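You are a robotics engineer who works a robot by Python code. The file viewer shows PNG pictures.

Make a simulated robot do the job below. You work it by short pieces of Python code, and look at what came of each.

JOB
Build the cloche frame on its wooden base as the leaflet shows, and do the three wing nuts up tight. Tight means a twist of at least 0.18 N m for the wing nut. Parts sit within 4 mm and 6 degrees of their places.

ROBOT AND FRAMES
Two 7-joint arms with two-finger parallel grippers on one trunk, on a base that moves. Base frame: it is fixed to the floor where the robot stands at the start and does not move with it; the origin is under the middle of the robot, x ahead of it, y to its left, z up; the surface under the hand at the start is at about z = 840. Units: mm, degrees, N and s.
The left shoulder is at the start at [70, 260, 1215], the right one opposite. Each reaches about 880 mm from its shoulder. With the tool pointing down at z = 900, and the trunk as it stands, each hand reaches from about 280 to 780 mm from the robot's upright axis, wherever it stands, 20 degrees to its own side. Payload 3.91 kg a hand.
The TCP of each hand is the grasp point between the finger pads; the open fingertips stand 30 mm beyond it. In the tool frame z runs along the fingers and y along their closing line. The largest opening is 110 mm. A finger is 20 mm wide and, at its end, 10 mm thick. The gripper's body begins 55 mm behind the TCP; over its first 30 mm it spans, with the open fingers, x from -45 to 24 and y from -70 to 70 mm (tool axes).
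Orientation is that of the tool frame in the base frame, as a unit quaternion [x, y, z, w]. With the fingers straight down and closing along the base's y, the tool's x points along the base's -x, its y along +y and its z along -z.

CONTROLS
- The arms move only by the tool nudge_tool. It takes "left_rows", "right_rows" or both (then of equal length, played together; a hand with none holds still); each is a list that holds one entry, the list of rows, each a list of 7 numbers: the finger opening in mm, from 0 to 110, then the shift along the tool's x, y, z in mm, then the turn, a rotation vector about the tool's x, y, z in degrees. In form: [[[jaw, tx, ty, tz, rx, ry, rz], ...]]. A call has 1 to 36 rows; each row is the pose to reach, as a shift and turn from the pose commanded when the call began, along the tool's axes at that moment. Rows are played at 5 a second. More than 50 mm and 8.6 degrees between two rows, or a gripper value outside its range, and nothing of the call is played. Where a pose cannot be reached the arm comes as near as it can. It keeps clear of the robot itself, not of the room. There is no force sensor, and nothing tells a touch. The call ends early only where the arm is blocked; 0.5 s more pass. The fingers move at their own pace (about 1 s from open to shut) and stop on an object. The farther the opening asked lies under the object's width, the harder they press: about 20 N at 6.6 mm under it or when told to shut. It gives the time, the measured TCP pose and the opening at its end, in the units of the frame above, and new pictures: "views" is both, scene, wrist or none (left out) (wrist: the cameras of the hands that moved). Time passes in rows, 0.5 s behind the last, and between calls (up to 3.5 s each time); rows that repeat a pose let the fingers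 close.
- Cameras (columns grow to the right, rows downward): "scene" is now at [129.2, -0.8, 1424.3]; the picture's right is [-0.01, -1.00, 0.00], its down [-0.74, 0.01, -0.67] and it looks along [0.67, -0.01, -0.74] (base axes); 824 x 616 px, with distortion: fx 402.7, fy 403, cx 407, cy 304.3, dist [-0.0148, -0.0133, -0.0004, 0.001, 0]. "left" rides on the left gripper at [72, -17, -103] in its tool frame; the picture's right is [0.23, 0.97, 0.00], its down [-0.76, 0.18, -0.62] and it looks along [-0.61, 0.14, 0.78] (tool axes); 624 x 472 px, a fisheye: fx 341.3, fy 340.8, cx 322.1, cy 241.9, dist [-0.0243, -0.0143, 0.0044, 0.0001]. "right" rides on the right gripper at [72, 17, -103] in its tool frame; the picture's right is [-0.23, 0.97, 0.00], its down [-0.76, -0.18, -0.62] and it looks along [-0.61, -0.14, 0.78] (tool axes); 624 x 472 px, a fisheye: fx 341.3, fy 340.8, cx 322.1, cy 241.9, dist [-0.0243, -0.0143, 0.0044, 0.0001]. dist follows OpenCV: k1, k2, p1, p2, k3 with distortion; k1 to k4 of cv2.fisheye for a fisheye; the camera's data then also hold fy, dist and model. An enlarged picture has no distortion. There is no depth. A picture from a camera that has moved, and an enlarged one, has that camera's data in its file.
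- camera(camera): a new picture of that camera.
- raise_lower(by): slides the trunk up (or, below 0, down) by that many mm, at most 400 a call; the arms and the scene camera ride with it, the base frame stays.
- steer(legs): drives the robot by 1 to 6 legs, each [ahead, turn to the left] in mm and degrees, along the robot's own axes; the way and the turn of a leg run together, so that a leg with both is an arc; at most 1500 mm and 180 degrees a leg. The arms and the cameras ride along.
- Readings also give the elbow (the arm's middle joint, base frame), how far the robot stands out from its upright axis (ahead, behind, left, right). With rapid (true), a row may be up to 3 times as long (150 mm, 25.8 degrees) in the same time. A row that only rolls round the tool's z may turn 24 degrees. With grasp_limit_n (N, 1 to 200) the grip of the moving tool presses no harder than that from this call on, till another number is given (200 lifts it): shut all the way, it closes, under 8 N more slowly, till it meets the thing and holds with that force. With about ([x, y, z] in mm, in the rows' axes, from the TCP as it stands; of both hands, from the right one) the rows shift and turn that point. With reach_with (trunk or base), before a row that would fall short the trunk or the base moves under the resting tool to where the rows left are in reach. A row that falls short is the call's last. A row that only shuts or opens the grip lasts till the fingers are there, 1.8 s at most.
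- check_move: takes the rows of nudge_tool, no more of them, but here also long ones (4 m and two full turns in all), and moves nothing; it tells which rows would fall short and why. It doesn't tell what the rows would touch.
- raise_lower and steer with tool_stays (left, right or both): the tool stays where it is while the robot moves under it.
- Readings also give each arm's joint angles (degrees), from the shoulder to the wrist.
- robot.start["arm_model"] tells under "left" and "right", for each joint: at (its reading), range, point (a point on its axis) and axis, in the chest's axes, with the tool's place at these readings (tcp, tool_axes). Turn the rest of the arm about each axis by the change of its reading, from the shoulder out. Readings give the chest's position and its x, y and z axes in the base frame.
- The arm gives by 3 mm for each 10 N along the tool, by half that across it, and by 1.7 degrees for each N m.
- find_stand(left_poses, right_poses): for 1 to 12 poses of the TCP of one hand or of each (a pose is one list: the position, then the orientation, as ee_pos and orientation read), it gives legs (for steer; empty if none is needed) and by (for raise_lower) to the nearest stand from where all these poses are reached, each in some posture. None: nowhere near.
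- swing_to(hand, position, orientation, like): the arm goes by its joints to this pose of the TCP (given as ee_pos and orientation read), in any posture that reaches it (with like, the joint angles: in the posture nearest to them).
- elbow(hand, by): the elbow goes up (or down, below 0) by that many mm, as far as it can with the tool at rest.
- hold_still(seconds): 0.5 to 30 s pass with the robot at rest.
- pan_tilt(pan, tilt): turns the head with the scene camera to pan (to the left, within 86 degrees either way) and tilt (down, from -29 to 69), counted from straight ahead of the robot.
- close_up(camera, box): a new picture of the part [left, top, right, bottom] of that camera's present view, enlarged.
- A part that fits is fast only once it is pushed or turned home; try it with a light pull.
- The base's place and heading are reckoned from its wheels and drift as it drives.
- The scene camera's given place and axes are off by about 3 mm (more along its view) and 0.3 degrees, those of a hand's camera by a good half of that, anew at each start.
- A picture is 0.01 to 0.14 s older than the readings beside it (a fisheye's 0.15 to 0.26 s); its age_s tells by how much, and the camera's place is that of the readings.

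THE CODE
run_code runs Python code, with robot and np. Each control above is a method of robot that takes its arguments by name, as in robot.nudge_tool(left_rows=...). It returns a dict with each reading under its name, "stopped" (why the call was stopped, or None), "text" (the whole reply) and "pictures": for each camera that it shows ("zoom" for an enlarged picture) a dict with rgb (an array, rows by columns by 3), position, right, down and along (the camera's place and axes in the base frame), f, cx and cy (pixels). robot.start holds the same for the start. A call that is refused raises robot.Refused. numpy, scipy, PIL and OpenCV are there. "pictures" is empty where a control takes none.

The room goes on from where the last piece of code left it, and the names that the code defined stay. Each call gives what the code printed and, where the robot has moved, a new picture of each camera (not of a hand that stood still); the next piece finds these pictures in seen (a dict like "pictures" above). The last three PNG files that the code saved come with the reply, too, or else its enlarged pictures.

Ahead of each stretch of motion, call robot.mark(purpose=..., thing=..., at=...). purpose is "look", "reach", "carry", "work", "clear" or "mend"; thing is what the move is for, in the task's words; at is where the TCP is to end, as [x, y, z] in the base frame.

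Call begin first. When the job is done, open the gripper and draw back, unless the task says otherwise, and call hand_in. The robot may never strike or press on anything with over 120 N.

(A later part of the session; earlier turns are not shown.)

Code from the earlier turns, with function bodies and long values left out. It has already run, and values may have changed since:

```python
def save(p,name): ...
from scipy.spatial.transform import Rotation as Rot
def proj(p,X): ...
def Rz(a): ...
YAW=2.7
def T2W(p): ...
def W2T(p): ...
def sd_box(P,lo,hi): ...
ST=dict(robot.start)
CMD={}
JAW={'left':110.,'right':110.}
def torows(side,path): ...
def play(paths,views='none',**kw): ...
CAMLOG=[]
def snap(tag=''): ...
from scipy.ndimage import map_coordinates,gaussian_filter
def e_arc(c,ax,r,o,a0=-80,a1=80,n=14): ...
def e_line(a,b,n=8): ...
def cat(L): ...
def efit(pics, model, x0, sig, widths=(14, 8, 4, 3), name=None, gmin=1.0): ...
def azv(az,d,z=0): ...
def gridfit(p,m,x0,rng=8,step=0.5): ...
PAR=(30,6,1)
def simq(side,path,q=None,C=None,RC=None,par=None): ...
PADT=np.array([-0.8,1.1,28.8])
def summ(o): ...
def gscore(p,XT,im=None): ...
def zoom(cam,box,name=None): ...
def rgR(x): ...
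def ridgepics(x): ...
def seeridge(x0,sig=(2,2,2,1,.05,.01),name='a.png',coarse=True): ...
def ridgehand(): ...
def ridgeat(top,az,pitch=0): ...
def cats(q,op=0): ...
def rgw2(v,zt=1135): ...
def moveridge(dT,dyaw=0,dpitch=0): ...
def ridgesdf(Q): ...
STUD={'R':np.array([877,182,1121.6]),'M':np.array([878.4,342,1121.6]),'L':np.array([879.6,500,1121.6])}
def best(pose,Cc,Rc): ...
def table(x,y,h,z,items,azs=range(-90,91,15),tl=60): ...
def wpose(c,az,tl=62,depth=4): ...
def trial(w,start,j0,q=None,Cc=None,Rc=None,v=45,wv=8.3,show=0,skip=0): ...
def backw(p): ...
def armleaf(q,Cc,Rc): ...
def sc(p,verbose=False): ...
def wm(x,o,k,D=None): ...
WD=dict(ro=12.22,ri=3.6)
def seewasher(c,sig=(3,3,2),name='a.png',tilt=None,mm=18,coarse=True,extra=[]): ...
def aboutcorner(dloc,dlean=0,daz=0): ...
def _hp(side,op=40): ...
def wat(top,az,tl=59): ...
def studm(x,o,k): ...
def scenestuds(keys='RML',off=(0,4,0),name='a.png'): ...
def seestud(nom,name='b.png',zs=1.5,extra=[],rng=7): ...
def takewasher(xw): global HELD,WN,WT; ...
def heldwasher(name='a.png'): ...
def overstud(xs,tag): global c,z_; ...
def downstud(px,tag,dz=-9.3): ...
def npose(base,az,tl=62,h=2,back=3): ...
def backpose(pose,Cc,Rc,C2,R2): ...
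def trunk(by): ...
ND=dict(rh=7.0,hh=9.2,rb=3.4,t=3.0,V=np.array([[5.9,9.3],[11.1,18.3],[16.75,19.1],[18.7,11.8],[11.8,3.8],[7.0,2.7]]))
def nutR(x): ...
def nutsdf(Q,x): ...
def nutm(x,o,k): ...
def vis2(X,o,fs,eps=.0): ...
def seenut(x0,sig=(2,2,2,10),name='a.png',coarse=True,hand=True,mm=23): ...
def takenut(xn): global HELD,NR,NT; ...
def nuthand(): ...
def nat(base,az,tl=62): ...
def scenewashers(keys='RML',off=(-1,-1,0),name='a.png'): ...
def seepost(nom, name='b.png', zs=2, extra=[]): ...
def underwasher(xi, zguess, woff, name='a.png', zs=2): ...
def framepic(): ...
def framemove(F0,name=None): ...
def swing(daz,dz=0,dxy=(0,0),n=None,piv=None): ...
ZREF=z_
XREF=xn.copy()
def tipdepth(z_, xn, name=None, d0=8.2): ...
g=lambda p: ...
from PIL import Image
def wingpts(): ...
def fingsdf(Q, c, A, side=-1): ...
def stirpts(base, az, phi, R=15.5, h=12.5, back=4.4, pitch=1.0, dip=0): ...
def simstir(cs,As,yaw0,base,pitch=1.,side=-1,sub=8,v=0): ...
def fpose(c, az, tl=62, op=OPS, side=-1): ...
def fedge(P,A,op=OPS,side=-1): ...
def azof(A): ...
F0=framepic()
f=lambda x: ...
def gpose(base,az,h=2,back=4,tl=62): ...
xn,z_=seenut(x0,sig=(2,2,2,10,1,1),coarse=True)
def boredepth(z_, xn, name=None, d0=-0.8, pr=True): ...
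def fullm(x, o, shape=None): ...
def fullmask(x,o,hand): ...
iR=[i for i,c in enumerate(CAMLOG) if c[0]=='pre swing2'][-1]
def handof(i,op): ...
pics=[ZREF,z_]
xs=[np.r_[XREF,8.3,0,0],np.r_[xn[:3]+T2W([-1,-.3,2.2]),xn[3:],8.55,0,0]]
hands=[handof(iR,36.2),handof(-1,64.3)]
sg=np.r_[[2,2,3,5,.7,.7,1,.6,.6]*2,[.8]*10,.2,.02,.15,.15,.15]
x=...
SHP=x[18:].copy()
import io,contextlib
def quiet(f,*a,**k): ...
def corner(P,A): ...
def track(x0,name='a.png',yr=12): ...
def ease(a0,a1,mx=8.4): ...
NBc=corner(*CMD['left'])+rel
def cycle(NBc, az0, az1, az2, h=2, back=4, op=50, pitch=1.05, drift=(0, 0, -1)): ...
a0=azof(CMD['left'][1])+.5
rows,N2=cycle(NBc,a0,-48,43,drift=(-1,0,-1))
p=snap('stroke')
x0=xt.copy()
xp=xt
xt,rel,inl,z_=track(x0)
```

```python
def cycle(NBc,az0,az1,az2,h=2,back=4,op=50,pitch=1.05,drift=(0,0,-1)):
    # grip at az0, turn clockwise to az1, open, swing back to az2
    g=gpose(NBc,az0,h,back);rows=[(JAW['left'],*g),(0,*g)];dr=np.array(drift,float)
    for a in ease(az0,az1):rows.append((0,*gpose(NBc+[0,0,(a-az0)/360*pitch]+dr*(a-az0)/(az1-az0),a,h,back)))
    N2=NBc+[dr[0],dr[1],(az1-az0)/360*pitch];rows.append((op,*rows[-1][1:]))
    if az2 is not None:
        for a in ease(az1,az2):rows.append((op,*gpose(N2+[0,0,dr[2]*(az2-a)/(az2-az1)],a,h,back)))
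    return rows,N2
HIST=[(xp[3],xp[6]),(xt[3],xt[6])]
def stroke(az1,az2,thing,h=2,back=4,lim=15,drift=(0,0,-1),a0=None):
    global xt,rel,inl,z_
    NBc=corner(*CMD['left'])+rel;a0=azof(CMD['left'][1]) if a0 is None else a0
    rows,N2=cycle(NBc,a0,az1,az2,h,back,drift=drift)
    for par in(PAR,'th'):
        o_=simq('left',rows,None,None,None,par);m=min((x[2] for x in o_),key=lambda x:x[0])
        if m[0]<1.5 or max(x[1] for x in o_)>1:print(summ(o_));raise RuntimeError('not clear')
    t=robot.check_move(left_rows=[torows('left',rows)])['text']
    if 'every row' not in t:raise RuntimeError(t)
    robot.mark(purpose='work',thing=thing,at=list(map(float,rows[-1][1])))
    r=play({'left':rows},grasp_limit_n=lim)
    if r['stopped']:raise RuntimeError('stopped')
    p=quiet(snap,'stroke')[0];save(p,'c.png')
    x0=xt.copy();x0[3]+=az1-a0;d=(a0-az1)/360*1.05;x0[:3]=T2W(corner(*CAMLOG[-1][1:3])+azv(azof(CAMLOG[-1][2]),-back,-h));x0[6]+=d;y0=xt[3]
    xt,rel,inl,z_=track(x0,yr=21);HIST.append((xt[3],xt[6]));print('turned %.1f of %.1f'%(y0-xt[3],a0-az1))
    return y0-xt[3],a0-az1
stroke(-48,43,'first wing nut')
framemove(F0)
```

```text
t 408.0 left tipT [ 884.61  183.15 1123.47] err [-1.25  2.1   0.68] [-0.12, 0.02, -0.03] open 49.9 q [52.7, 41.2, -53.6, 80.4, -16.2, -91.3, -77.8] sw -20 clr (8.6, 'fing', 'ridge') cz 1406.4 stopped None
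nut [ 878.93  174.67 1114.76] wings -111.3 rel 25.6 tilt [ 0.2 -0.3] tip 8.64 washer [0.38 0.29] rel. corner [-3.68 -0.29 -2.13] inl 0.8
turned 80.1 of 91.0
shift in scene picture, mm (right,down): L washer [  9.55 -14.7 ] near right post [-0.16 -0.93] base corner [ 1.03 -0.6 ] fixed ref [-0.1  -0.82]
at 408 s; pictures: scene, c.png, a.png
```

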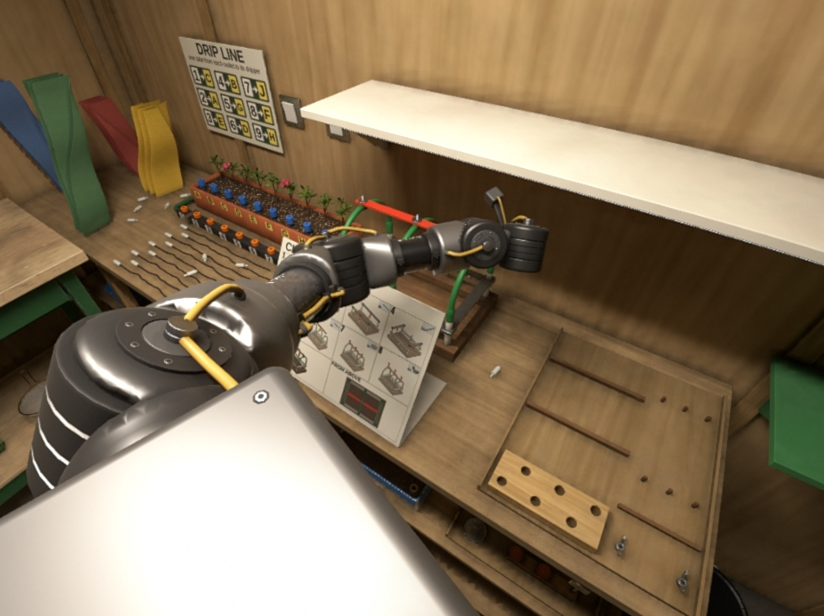

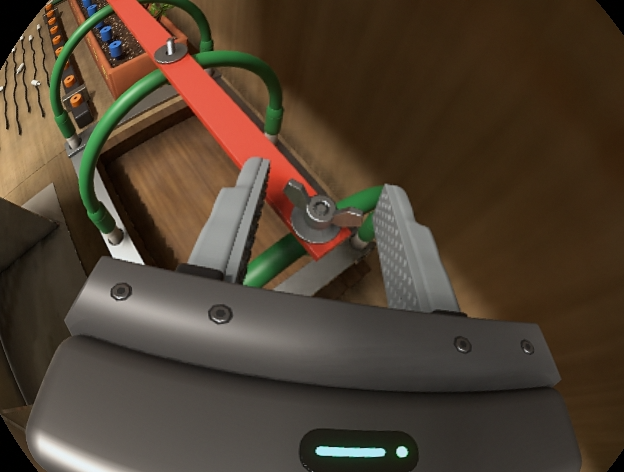

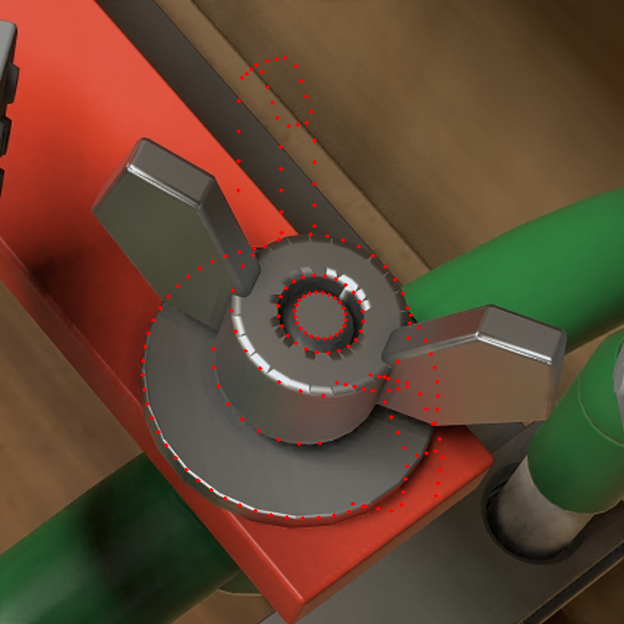

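```python
x0=xt.copy();x0[3]=68+43+YAW-180
xt,rel,inl,z_=track(x0,yr=9);HIST[-1]=(xt[3],xt[6]);print(np.array(HIST))
boredepth(z_,xt[:6])
p=CAMLOG[-1][-1];u=proj(p,xt[:3]);z2=zoom('left',[u[0]-35,u[1]-40,u[0]+35,u[1]+30]);im=(np.clip((z2['rgb']/255.)**.7*1.2,0,1)*255).astype(np.uint8);Image.fromarray(im).save('b.png')
u=proj(p,T2W(STUD['M']-[0,0,8]));z3=zoom('left',[u[0]-22,u[1]-22,u[0]+22,u[1]+22]);save(z3,'c.png')
```

```text
nut [ 878.89  174.54 1114.99] wings -63.1 rel 73.8 tilt [-0.3 -0.8] tip 8.64 washer [0.33 0.37] rel. corner [-3.8  -0.36 -1.91] inl 0.83
[[ 23.83   8.45]
 [-28.54   8.58]
 [-60.4    8.64]]
  fit n 72 med 0.18 inl 0.97 sd [0.02 0.02 0.01 0.04 0.02 0.01]
bore r 3.28 tip above hub top -0.20 sideways 0.01 tip r 1.95
at 408 s; pictures: a.png, b.png, c.png
```

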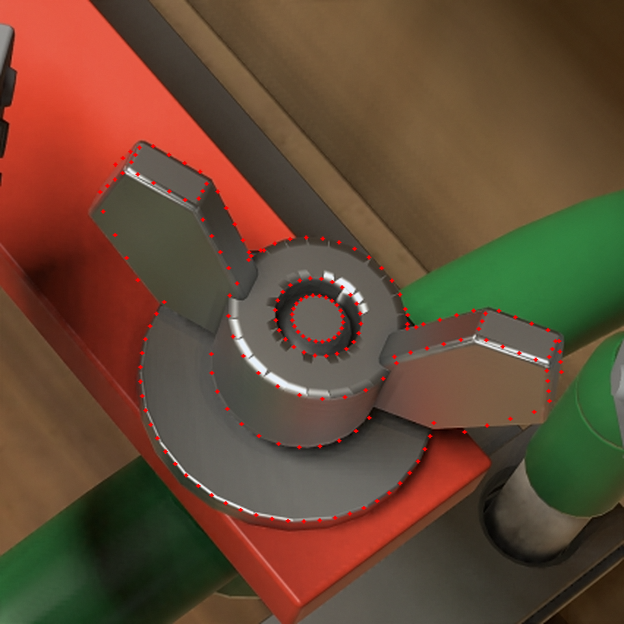

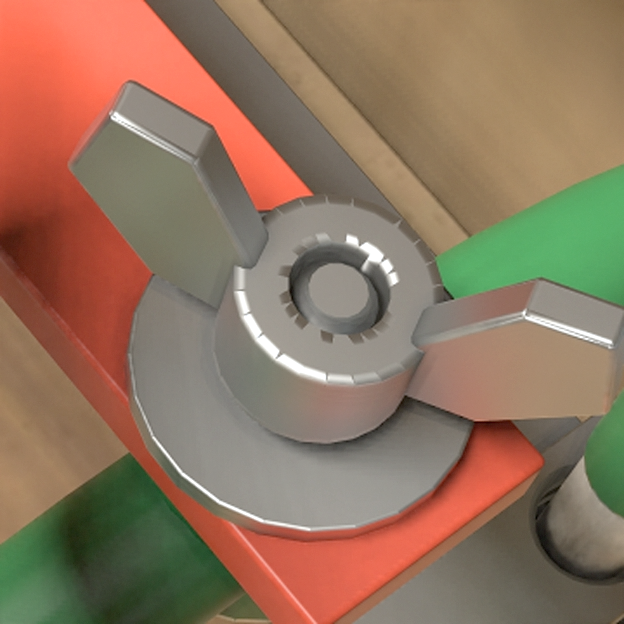

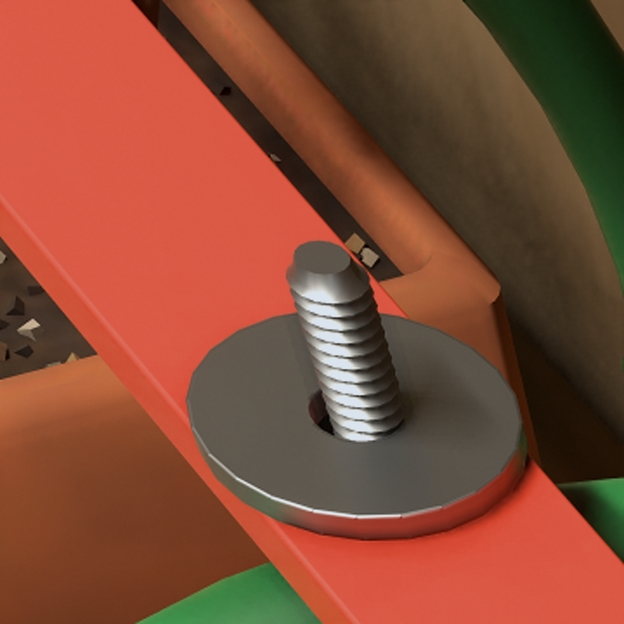

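```python
NBc=corner(*CMD['left'])+rel;a0=azof(CMD['left'][1]);g=gpose(NBc,a0,2,4)
print(W2T(g[0]-CMD['left'][0]))
F0=framepic()
robot.mark(purpose='work',thing='first wing nut',at=list(map(float,g[0])))
r=play({'left':[(0,*g),(0,*g),(0,*g),(0,*g),(0,*g)]},grasp_limit_n=15)
p=snap('closed');save(p,'c.png')
x0=xt.copy();x0[3]=a0+YAW-180+(17 if ST['left_opening']<18 else 72)
xt2,rel2,inl,z_=track(x0,yr=15)
```

```text
[ 0.4  -0.13  0.09]
t 410.0 left tipT [ 885.15  182.88 1124.38] err [-1.06  1.9   1.49] [-0.09, 0.04, 0.11] open 35.9 q [52.9, 41.1, -53.7, 80.2, -16.2, -91.4, -77.7] sw -20 clr (8.3, 'fing', 'ridge') cz 1406.4 stopped None
cam-cmd [-0.45  0.24  2.86] [ 0.1  -0.03  0.14] cam-meas [ 0.61 -1.66  1.37] [ 0.19 -0.07  0.03]
nut [ 878.91  173.59 1115.43] wings -63.2 rel 73.6 tilt [ 0.1 -0.5] tip 8.63 washer [0.51 0.21] rel. corner [-4.14  0.18 -1.41] inl 0.88
at 410 s; pictures: scene, left, c.png, a.png
```

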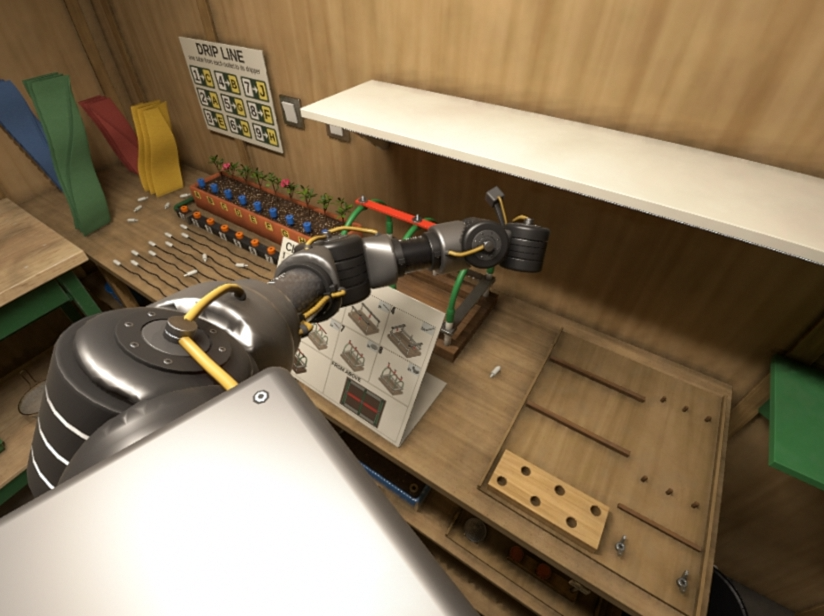

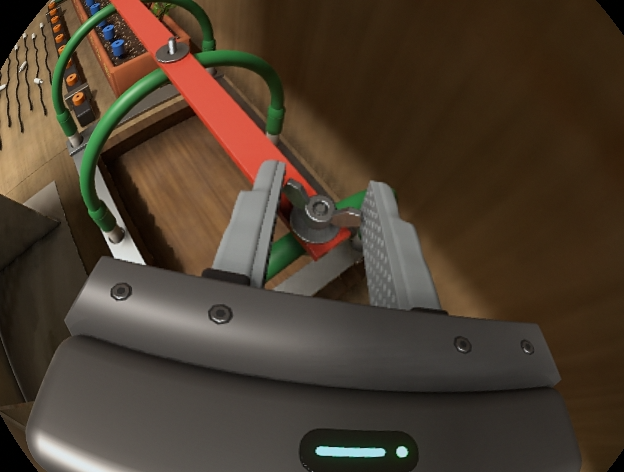

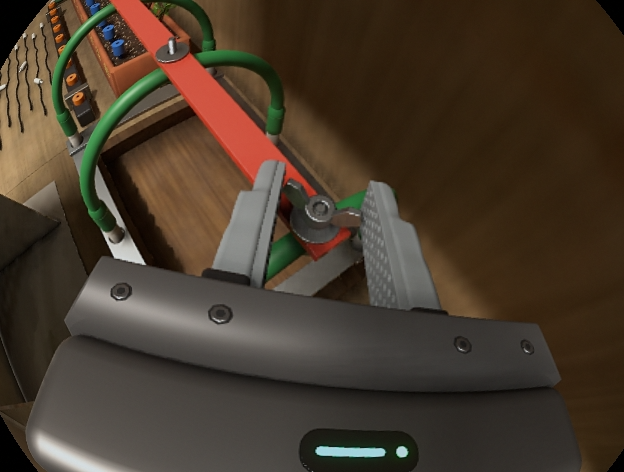

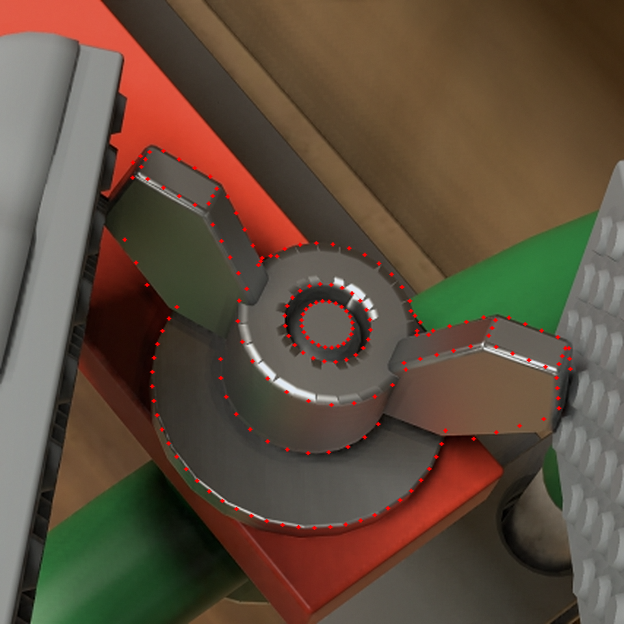

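```python
rows=[(0,*gpose(NBc+[0,0,(a-a0)/360*1.05+(a-a0)/91*1],a,2,4)) for a in ease(a0,-3)]
r=play({'left':rows})
p=snap('half');save(p,'c.png')
x0=xt2.copy();x0[3]+=-3-a0+10
xt3,rel3,inl,z_=track(x0,yr=15);framemove(F0)
```

```text
t 411.9 left tipT [ 887.08  176.21 1124.91] err [-2.79  2.46  2.43] [-0.02, -0.42, -0.11] open 35.9 q [47.7, 62.2, -58.1, 92.7, -14.8, -41.5, -90.8] sw -4 clr (7.6, 'fing', 'ridge') cz 1407.1 stopped None
cam-cmd [-2.54  0.32  3.22] [-0.1  -0.47 -0.13] cam-meas [ 0.25 -2.14  0.79] [-0.08 -0.05 -0.02]
nut [ 877.07  173.79 1115.46] wings -109.6 rel 73.6 tilt [ 0.2 -0.4] tip 8.77 washer [ 0.26 -0.24] rel. corner [-4.18  0.3  -1.24] inl 0.89
shift in scene picture, mm (right,down): L washer [0.77 0.76] near right post [ 0.24 -0.23] base corner [-0.1  -0.02] fixed ref [ 0.13 -0.1 ]
at 412 s; pictures: scene, left, c.png, a.png
```

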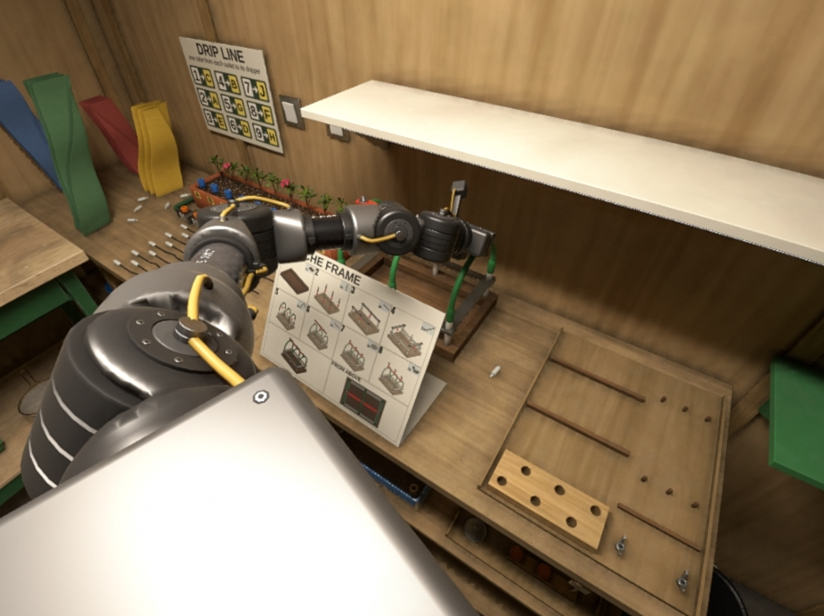

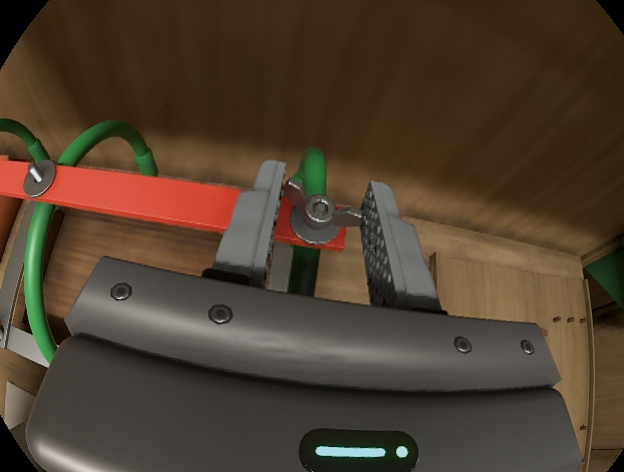

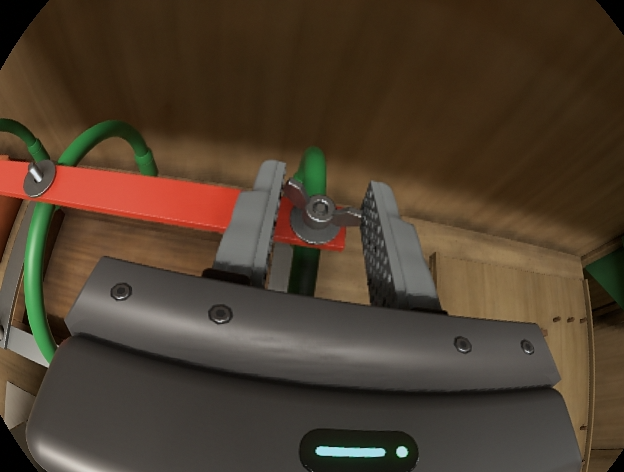

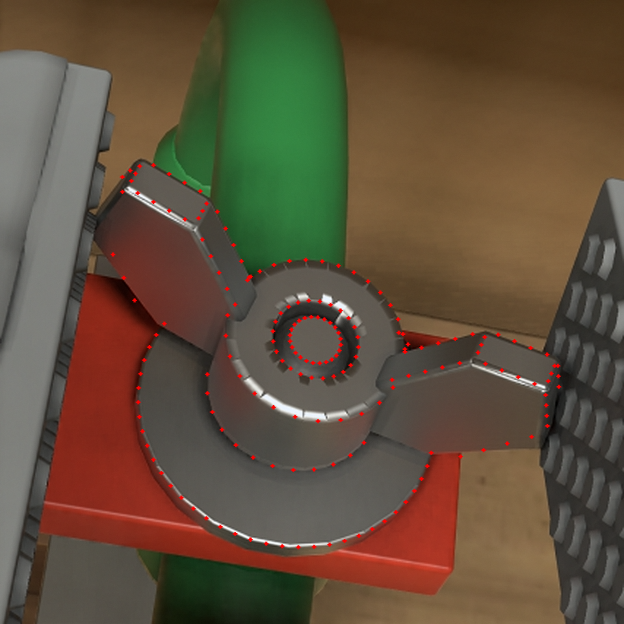

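```python
a1=-48;a2=37;N1_=NBc+[0,0,-46/360*1.05-.5]
rows=[(0,*gpose(N1_+[0,0,(a+3)/360*1.05],a,2,4)) for a in ease(-3,a1)];rows+=[(50,*rows[-1][1:])]
N2_=NBc+[0,0,-91/360*1.05];rows+=[(50,*gpose(N2_+[0,0,-.5*(a2-a)/85],a,2,4)) for a in ease(a1,a2)]
robot.mark(purpose='work',thing='first wing nut',at=list(map(float,rows[-1][1])))
r=play({'left':rows})
p=snap('stroke');save(p,'c.png')
x0=xt3.copy();x0[3]+=a1+3;x0[6]+=.13;x0[:3]=T2W(corner(*CAMLOG[-1][1:3])+azv(a2,-4,-2))
xt,rel,inl,z_=track(x0,yr=15);HIST.append((xt[3],xt[6]));framemove(F0)
```

```text
t 416.7 left tipT [ 885.89  181.96 1123.91] err [-1.09  1.77  1.36] [-0.2, 0.13, 0.04] open 49.8 q [51.2, 43.9, -52.9, 83.9, -17.4, -86.5, -79.2] sw -19 clr (8.0, 'fing', 'ridge') cz 1407.1 stopped None
cam-cmd [-0.55  1.36  1.93] [-0.17  0.04  0.02] cam-meas [ 0.54 -0.41  0.58] [ 0.02 -0.08 -0.02]
nut [ 877.9   174.4  1114.27] wings -154.2 rel -11.2 tilt [-0.3 -0.7] tip 8.89 washer [0.41 0.81] rel. corner [-4.98  0.56 -1.3 ] inl 0.88
shift in scene picture, mm (right,down): L washer [ 0.12 -0.19] near right post [ 0.24 -0.06] base corner [ 0.27 -0.06] fixed ref [ 0.16 -0.01]
at 417 s; pictures: scene, left, c.png, a.png
```

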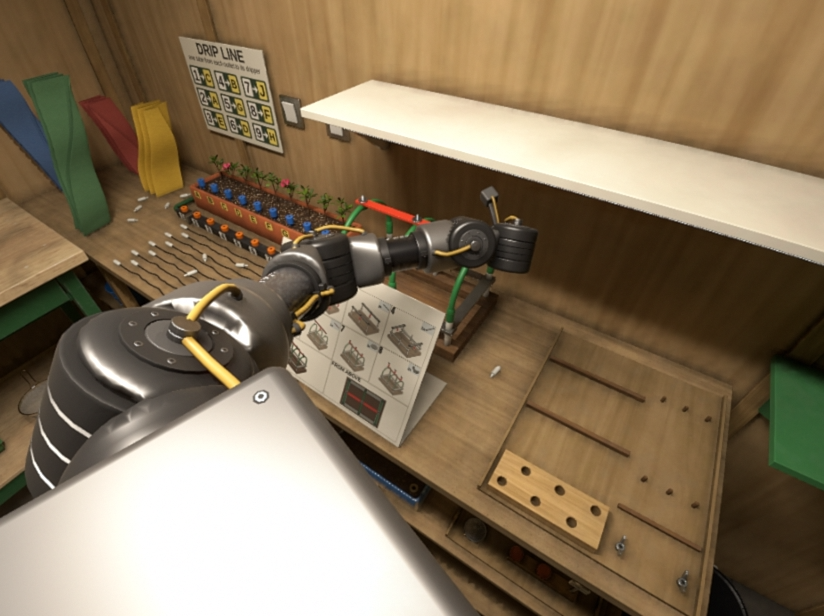

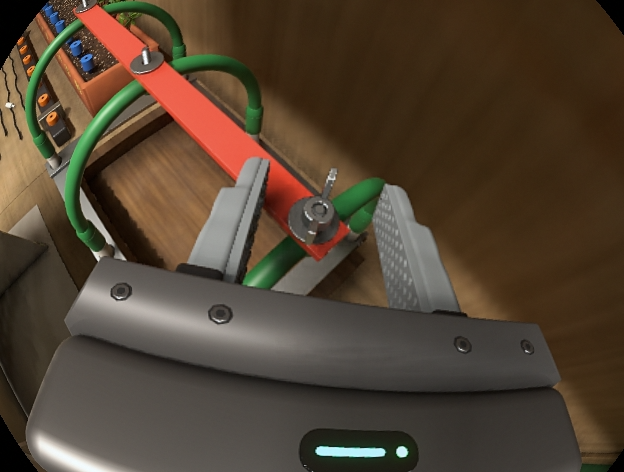

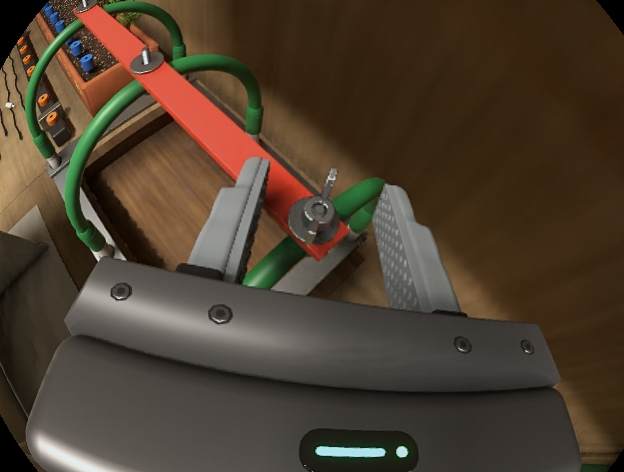

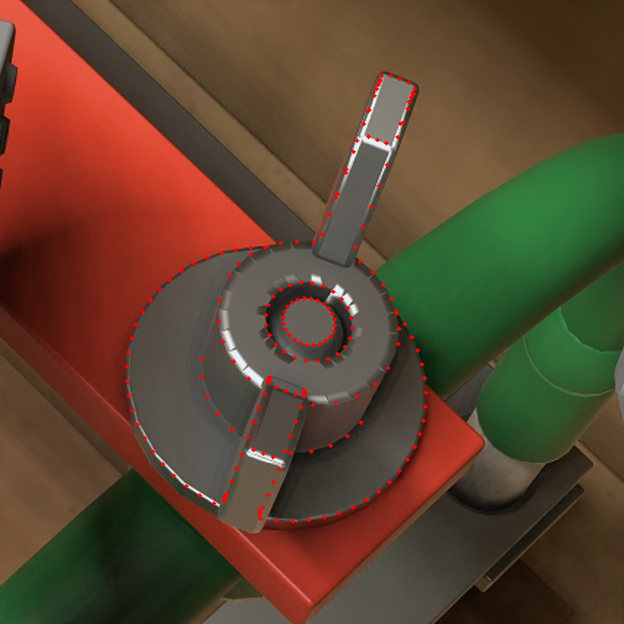

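```python
def cycle(NBc,az0,az1,az2,h=2,back=4,op=50,pitch=1.0,drift=(0,0,-.5),hold=2):
    # grip at az0, turn clockwise to az1, open, swing back to az2
    g=gpose(NBc,az0,h,back);rows=[(JAW['left'],*g)]+[(0,*g)]*(1+hold);dr=np.array(drift,float)
    for a in ease(az0,az1):rows.append((0,*gpose(NBc+[0,0,(a-az0)/360*pitch]+dr*(a-az0)/(az1-az0),a,h,back)))
    N2=NBc+[dr[0],dr[1],(az1-az0)/360*pitch];rows.append((op,*rows[-1][1:]))
    if az2 is not None:
        for a in ease(az1,az2):rows.append((op,*gpose(N2+[0,0,dr[2]*(az2-a)/(az2-az1)],a,h,back)))
    return rows,N2
def relw():return (xt[3]-YAW-azof(CMD['left'][1])+45)%180-45
def strokes(n,thing,lo=-48,hi=45,tipmax=11.1,h=2):
    for i in range(n):
        a0=azof(CMD['left'][1]);rw=relw();tips=rw>45
        if not(70<=rw<=95 or -17<=rw<=18):print('wings slanted',rw);return False
        if xt[6]+(a0-lo)/360>tipmax:print('near the seat');return False
        az2=min(hi,lo+rw+(10 if tips else 180-78))
        did,want=stroke(lo,az2,thing,h=h,lim=11 if tips else 15,drift=(0,0,-.5))
        if abs(did-want)>6 or inl<.72 or np.abs(rel@Rz(az2)-[-4,0,-h]).max()>3:print('look');return False
    return True
strokes(2,'first wing nut');framemove(F0)
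```

```text
t 424.6 left tipT [ 884.67  181.07 1125.24] err [-0.48  0.33  2.19] [-0.18, 0.06, -0.02] open 49.8 q [52.5, 41.2, -52.8, 80.7, -17.6, -91.4, -77.0] sw -21 clr (10.9, 'fing', 'ridge') cz 1407.3 stopped None
nut [ 877.25  173.8  1114.61] wings -239.2 rel 78.0 tilt [ 0.  -0.7] tip 9.10 washer [0.61 0.52] rel. corner [-3.9  -0.38 -1.97] inl 0.83
turned 85.0 of 85.0
t 432.0 left tipT [ 884.87  181.8  1124.39] err [-1.05  1.65  1.51] [-0.26, -0.16, -0.09] open 50.4 q [52.0, 42.6, -53.3, 82.4, -17.2, -89.0, -77.9] sw -20 clr (9.8, 'fing', 'ridge') cz 1407.3 stopped None
nut [ 877.96  173.16 1114.15] wings -329.7 rel -9.5 tilt [0.9 0.2] tip 9.45 washer [0.54 0.61] rel. corner [-3.71 -0.25 -2.04] inl 0.89
turned 90.6 of 90.8
shift in scene picture, mm (right,down): L washer [ 0.06 -0.22] near right post [ 0.12 -0.17] base corner [ 0.24 -0.2 ] fixed ref [ 0.07 -0.05]
at 432 s; pictures: scene, left, c.png, a.png
```

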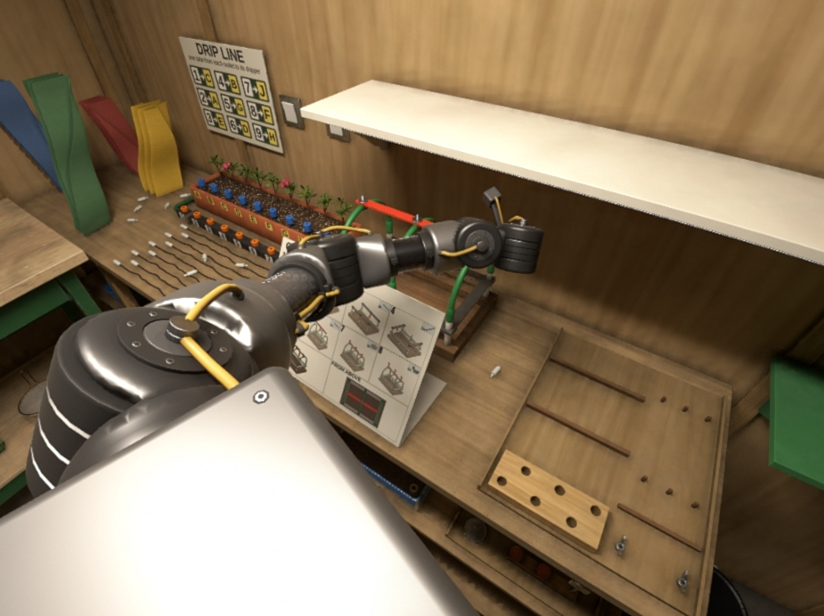

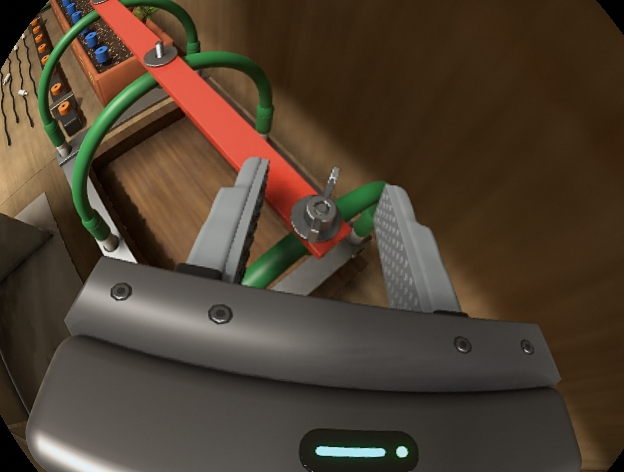

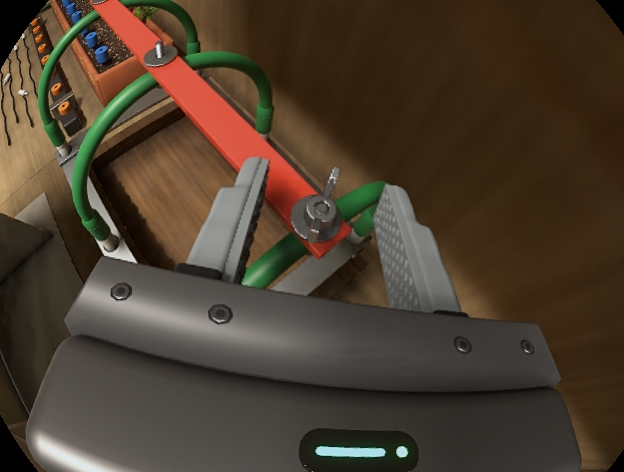

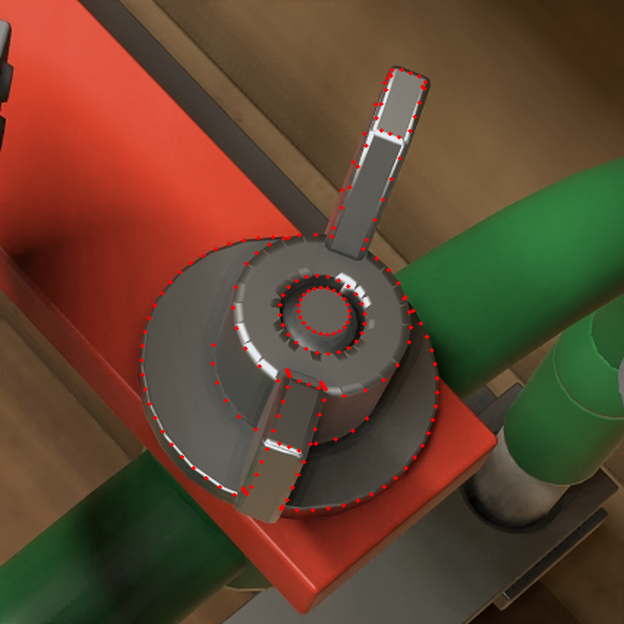

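```python
strokes(4,'first wing nut');framemove(F0);print(np.array(HIST).round(2).tolist())
```

```text
t 440.3 left tipT [ 883.49  183.42 1124.3 ] err [-2.26  2.68  1.6 ] [0.01, -0.24, -0.06] open 50.3 q [53.2, 40.9, -54.0, 79.7, -16.9, -92.0, -76.3] sw -20 clr (10.8, 'fing', 'ridge') cz 1407.3 stopped None
nut [ 879.47  175.74 1113.01] wings -419.5 rel 76.6 tilt [-0.4 -1.2] tip 9.65 washer [0.13 0.76] rel. corner [-3.33 -0.82 -2.17] inl 0.85
turned 89.8 of 88.0
t 448.0 left tipT [ 886.68  181.69 1124.23] err [-0.84  1.88  2.12] [-0.25, 0.02, -0.17] open 50.5 q [51.8, 43.5, -53.0, 83.1, -19.8, -87.2, -76.6] sw -19 clr (8.6, 'fing', 'ridge') cz 1407.3 stopped None
nut [ 877.39  173.86 1113.09] wings -510.6 rel -8.5 tilt [-0.1 -0.7] tip 9.89 washer [0.47 0.68] rel. corner [-5.17 -0.27 -2.22] inl 0.82
turned 91.1 of 92.2
t 456.2 left tipT [ 884.16  181.99 1122.69] err [-1.74  2.33  1.08] [-0.33, 0.04, -0.24] open 50.3 q [53.3, 40.2, -53.4, 78.9, -17.9, -92.4, -75.6] sw -21 clr (9.7, 'fing', 'ridge') cz 1407.3 stopped None
nut [ 878.22  173.8  1113.25] wings -595.2 rel 80.2 tilt [ 0.2 -0.7] tip 10.11 washer [0.36 0.8 ] rel. corner [-4.01 -0.38 -1.66] inl 0.84
turned 84.6 of 86.3
t 463.7 left tipT [ 885.01  181.03 1123.19] err [-1.5   1.78  1.3 ] [-0.0, -0.23, 0.17] open 49.5 q [53.1, 41.6, -54.1, 80.7, -19.2, -90.3, -75.0] sw -19 clr (8.9, 'fing', 'ridge') cz 1407.3 stopped None
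nut [ 877.54  174.42 1112.93] wings -684.9 rel -6.6 tilt [0.9 0.1] tip 10.48 washer [0.28 0.51] rel. corner [-4.1   1.56 -2.28] inl 0.85
turned 89.7 of 93.0
shift in scene picture, mm (right,down): L washer [-0.36 -0.47] near right post [-0.01 -0.14] base corner [ 0.03 -0.21] fixed ref [-0.   -0.08]
[[23.83, 8.45], [-28.54, 8.58], [-60.4, 8.64], [-151.5, 8.89], [-236.45, 9.1], [-327.04, 9.45], [-416.79, 9.65], [-507.91, 9.89], [-592.52, 10.11], [-682.2, 10.48]]
at 464 s; pictures: scene, c.png, a.png
```

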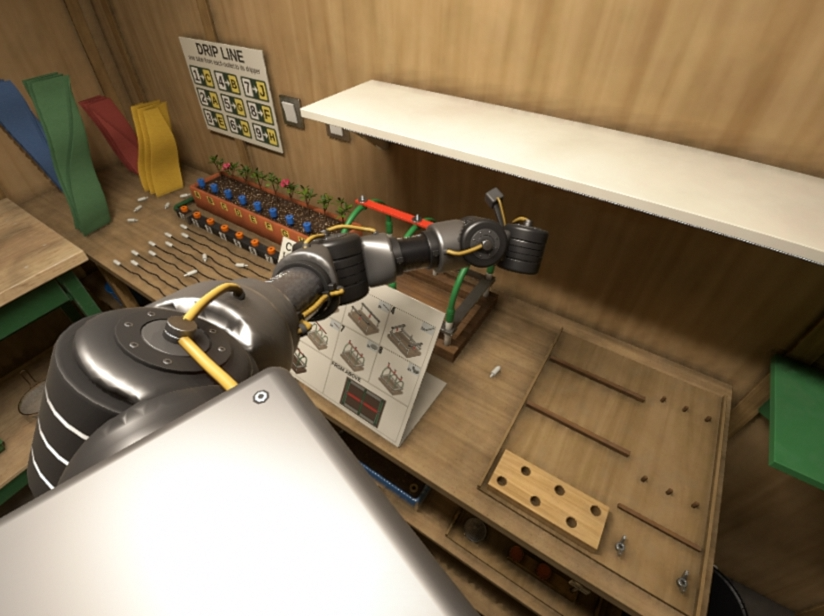

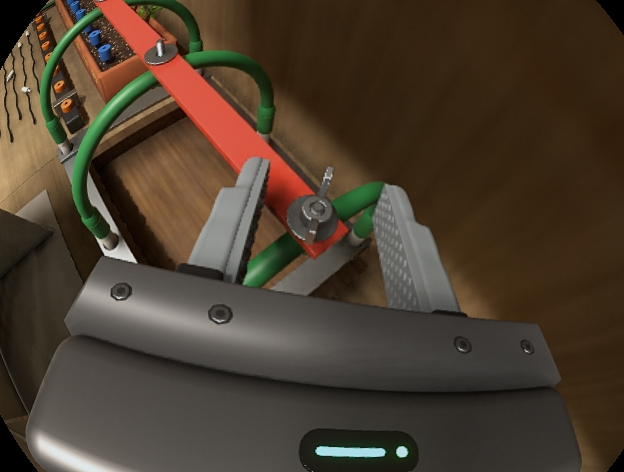

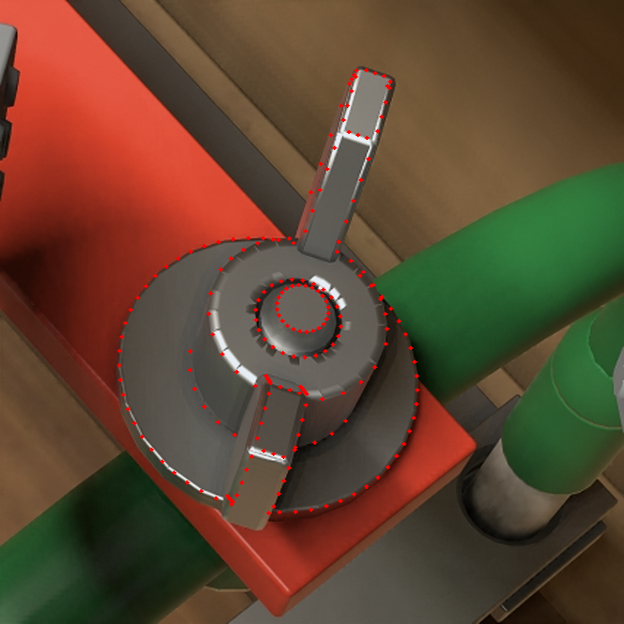

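```python
strokes(3,'first wing nut',tipmax=11.3,h=2.3);framemove(F0);print(np.array(HIST[-4:]).round(2).tolist())
```

```text
t 472.0 left tipT [ 883.61  182.58 1123.49] err [-1.34  2.    2.02] [-0.34, 0.03, -0.01] open 50.3 q [53.2, 40.2, -53.0, 79.0, -19.2, -92.6, -74.6] sw -21 clr (10.0, 'fing', 'ridge') cz 1407.3 stopped None
nut [ 878.75  174.18 1113.81] wings -776.2 rel 79.0 tilt [ 0.  -0.8] tip 10.62 washer [-0.04  0.74] rel. corner [-3.71 -1.07 -1.48] inl 0.84
turned 91.3 of 89.8
t 479.6 left tipT [ 885.23  181.33 1124.39] err [-1.15  1.61  2.26] [0.13, 0.19, 0.14] open 50.7 q [52.6, 42.0, -53.1, 81.3, -20.5, -89.7, -75.2] sw -20 clr (9.5, 'fing', 'ridge') cz 1407.3 stopped None
nut [ 878.47  175.77 1112.23] wings -869.0 rel -10.0 tilt [-0.1 -0.7] tip 11.23 washer [-0.07  0.53] rel. corner [-3.34  0.02 -3.76] inl 0.78
turned 92.8 of 93.0
near the seat
shift in scene picture, mm (right,down): L washer [-0.19 -0.58] near right post [ 0.37 -0.16] base corner [ 0.35 -0.24] fixed ref [ 0.23 -0.03]
[[-592.52, 10.11], [-682.2, 10.48], [-773.45, 10.62], [-866.27, 11.23]]
at 480 s; pictures: scene, c.png, a.png
```

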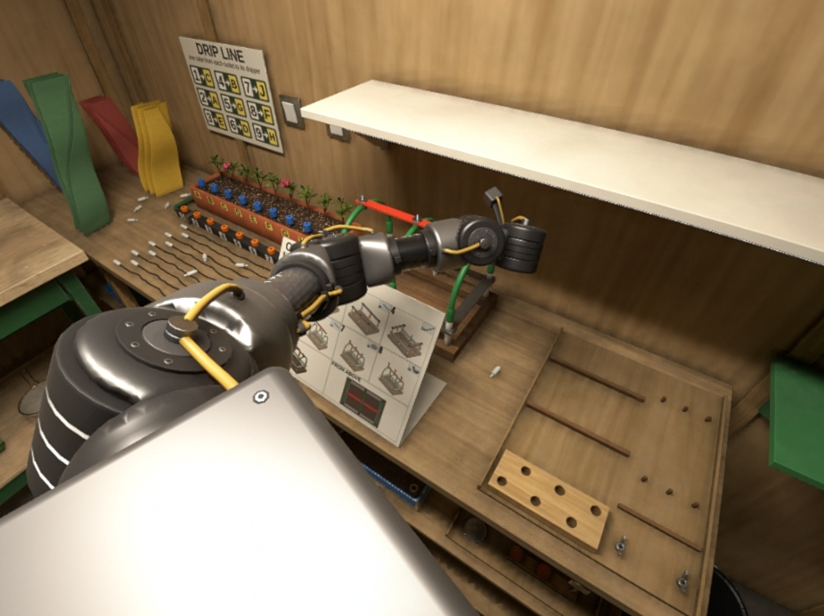

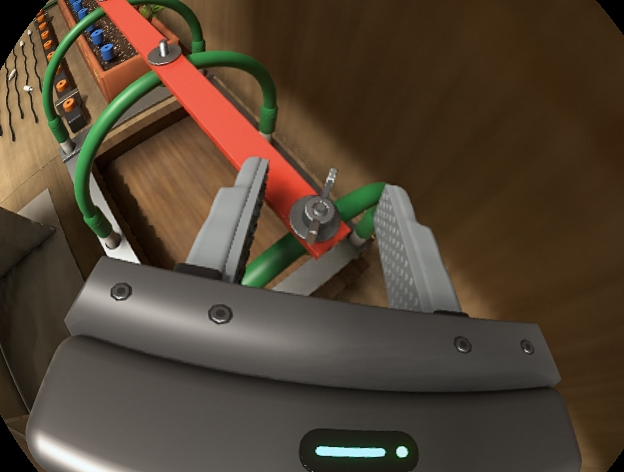

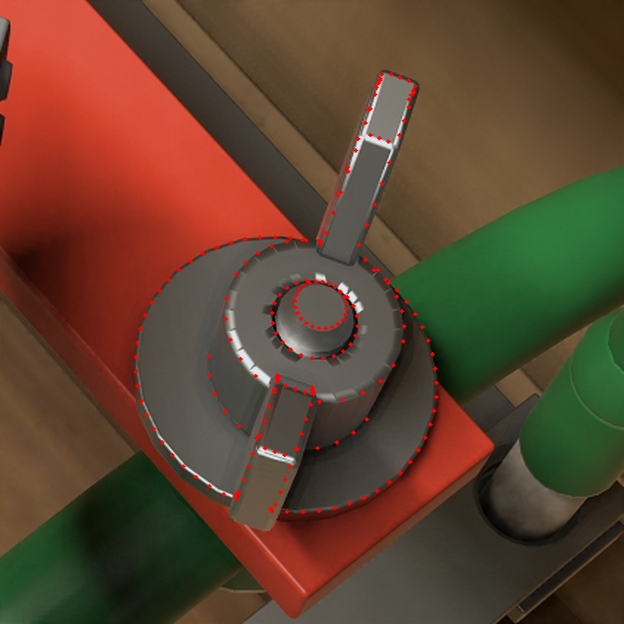

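```python
def track(x0,name='a.png',yr=12,ts=.03,pr=True):
    p=CAMLOG[-1][-1];x=np.array(x0,float);u=proj(p,x[:3]+[0,0,8]);h=23*p['f']/np.linalg.norm(x[:3]+[0,0,8]-p['position']);z_=zoom('left',[u[0]-h,u[1]-h,u[0]+h,u[1]+h]);o=np.array(p['position']);hand=handof(-1,ST['left_opening'])
    im=gaussian_filter(np.sqrt(z_['rgb'].astype(float))*16,(1.5,1.5,0));ms=fullmask(x,o,hand);m=lambda x,o,k:tuple(v[ms] for v in fullm(x,o))
    cs=[gridfit(z_,m,x+np.eye(9)[3]*a,4,.25) for a in np.arange(-yr,yr+.1,3)];x=max(cs,key=lambda c:gscore(z_,m(c,o,0),im));x[4:6]=0
    if ts<.1:x[6]=TIP0-x[3]/360
    for wd in((9,6),(5,4),(3,3)):
        ms=fullmask(x,o,hand);x,t=quiet(efit,[z_],m,x,[2,2,3,6,.5,.5,ts,.4,.4],widths=wd,name=name)
    P,A=CAMLOG[-1][1:3];az=azof(A);rel=W2T(x[:3])-corner(P,A);inl=float(t.split('inl ')[1].split()[0])
    print('nut',W2T(x[:3]),'wings %.1f rel %.1f'%(x[3]-YAW,(x[3]-YAW-az+45)%180-45),'tilt',x[4:6].round(1),'tip %.2f'%x[6],'washer',x[7:].round(2),'rel. corner',rel@Rz(az),'inl',inl)
    return x,rel,inl,z_
Hh=np.array(HIST[:-1]);TIP0=np.mean(Hh[:,1]+Hh[:,0]/360);print(TIP0,np.std(Hh[:,1]+Hh[:,0]/360))
x0=xt.copy();x0[2]+=1;xt,rel,inl,z_=track(x0,yr=0)
def twist():
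    P,A=CAMLOG[-1][1:3];Pm,Am=CAMLOG[-1][5:7];Ac=CMD['left'][1]
    return np.mean([np.degrees(Rot.from_matrix(a@Ac.T).as_rotvec())[2] for a in(A,Am)])
def guess(x,h,back):
    x0=x.copy();x0[:3]=T2W(corner(*CAMLOG[-1][1:3])+azv(azof(CAMLOG[-1][2]),-back,-h));return x0
def careful(thing,lo=-48,hi=45,h=2.3,back=4,parts=3,lims=(15,12),hubrel=-10,tiprel=78):
    global xt,rel,inl,z_,GRIP
    NBc=corner(*CMD['left'])+rel;a0=azof(CMD['left'][1]);rw=relw();tips=rw>45;g=gpose(NBc,a0,h,back);pre=[(JAW['left'],*g)]+[(0,*g)]*3;GRIP=(NBc,a0,h,back)
    az=np.linspace(a0,lo,parts+1);pose=lambda a:gpose(NBc+[0,0,(a-a0)/360+.5*(a-a0)/90],a,h,back)
    robot.mark(purpose='work',thing=thing,at=list(map(float,pose(lo)[0])))
    for b0,b1 in zip(az[:-1],az[1:]):
        n=int(np.ceil((b0-b1-1.5)/8.4));rows=pre+[(0,*pose(a)) for a in np.r_[np.linspace(b0,b1+1.5,n+1)[1:],b1]];pre=[]
        r=quiet(play,{'left':rows},grasp_limit_n=lims[int(tips)])[0]
        if r['stopped']:raise RuntimeError('stopped')
        p=quiet(snap,'part')[0];save(p,'c.png');x0=guess(xt,h,back);x0[3]+=b1-b0+9;x0[6]=TIP0-x0[3]/360
        xt,rel_,inl,z_=track(x0,yr=21);slip=relw()-rw;print('  az %.0f open %.1f slip %.1f twist %.2f'%(b1,ST['left_opening'],slip,twist()))
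        if abs(slip)>5 or inl<.65:print('slip');return False
    rw=relw();az2=min(hi,lo+rw+(-hubrel if tips else 180-tiprel));N2=NBc+[0,0,(lo-a0)/360]
    rows=[(50,*pose(lo))]+[(50,*gpose(N2+[0,0,-.5*(az2-a)/90],a,h,back)) for a in ease(lo,az2)]
    r=quiet(play,{'left':rows})[0];p=quiet(snap,'stroke')[0];save(p,'c.png');xt,rel,inl,z_=track(guess(xt,h,back),yr=9);HIST.append((xt[3],xt[6]));return True
careful('first wing nut');framemove(F0)
```

```text
8.494740982125112 0.03860300451295785
nut [ 878.24  175.62 1112.63] wings -869.0 rel -10.0 tilt [-0.2 -0.7] tip 10.90 washer [0.12 0.64] rel. corner [-3.61  0.06 -3.36] inl 0.8
nut [ 877.91  174.39 1110.51] wings -898.9 rel -10.3 tilt [-0.4 -0.7] tip 10.96 washer [ 0.07 -0.41] rel. corner [-3.35 -0.1  -3.29] inl 0.85
  az 11 open 13.2 slip -0.2 twist 0.06
nut [ 878.54  174.91 1112.13] wings -928.8 rel -10.3 tilt [-0.2  0. ] tip 11.05 washer [-0.11 -0.59] rel. corner [-3.74 -0.01 -2.87] inl 0.8
  az -18 open 13.2 slip -0.5 twist -0.03
nut [ 878.48  173.87 1110.76] wings -958.5 rel -10.6 tilt [-0.7  0.1] tip 11.10 washer [-0.76 -0.92] rel. corner [-3.36 -0.14 -3.16] inl 0.86
  az -48 open 13.2 slip -0.6 twist 0.16
nut [ 877.59  173.73 1112.63] wings -957.7 rel 78.8 tilt [ 0.6 -1.4] tip 11.15 washer [-0.73  0.08] rel. corner [-4.6   0.47 -1.68] inl 0.73
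shift in scene picture, mm (right,down): L washer [ 0.28 -0.6 ] near right post [ 0.38 -0.42] base corner [ 0.48 -0.42] fixed ref [ 0.26 -0.22]
at 490 s; pictures: scene, left, c.png, a.png
```

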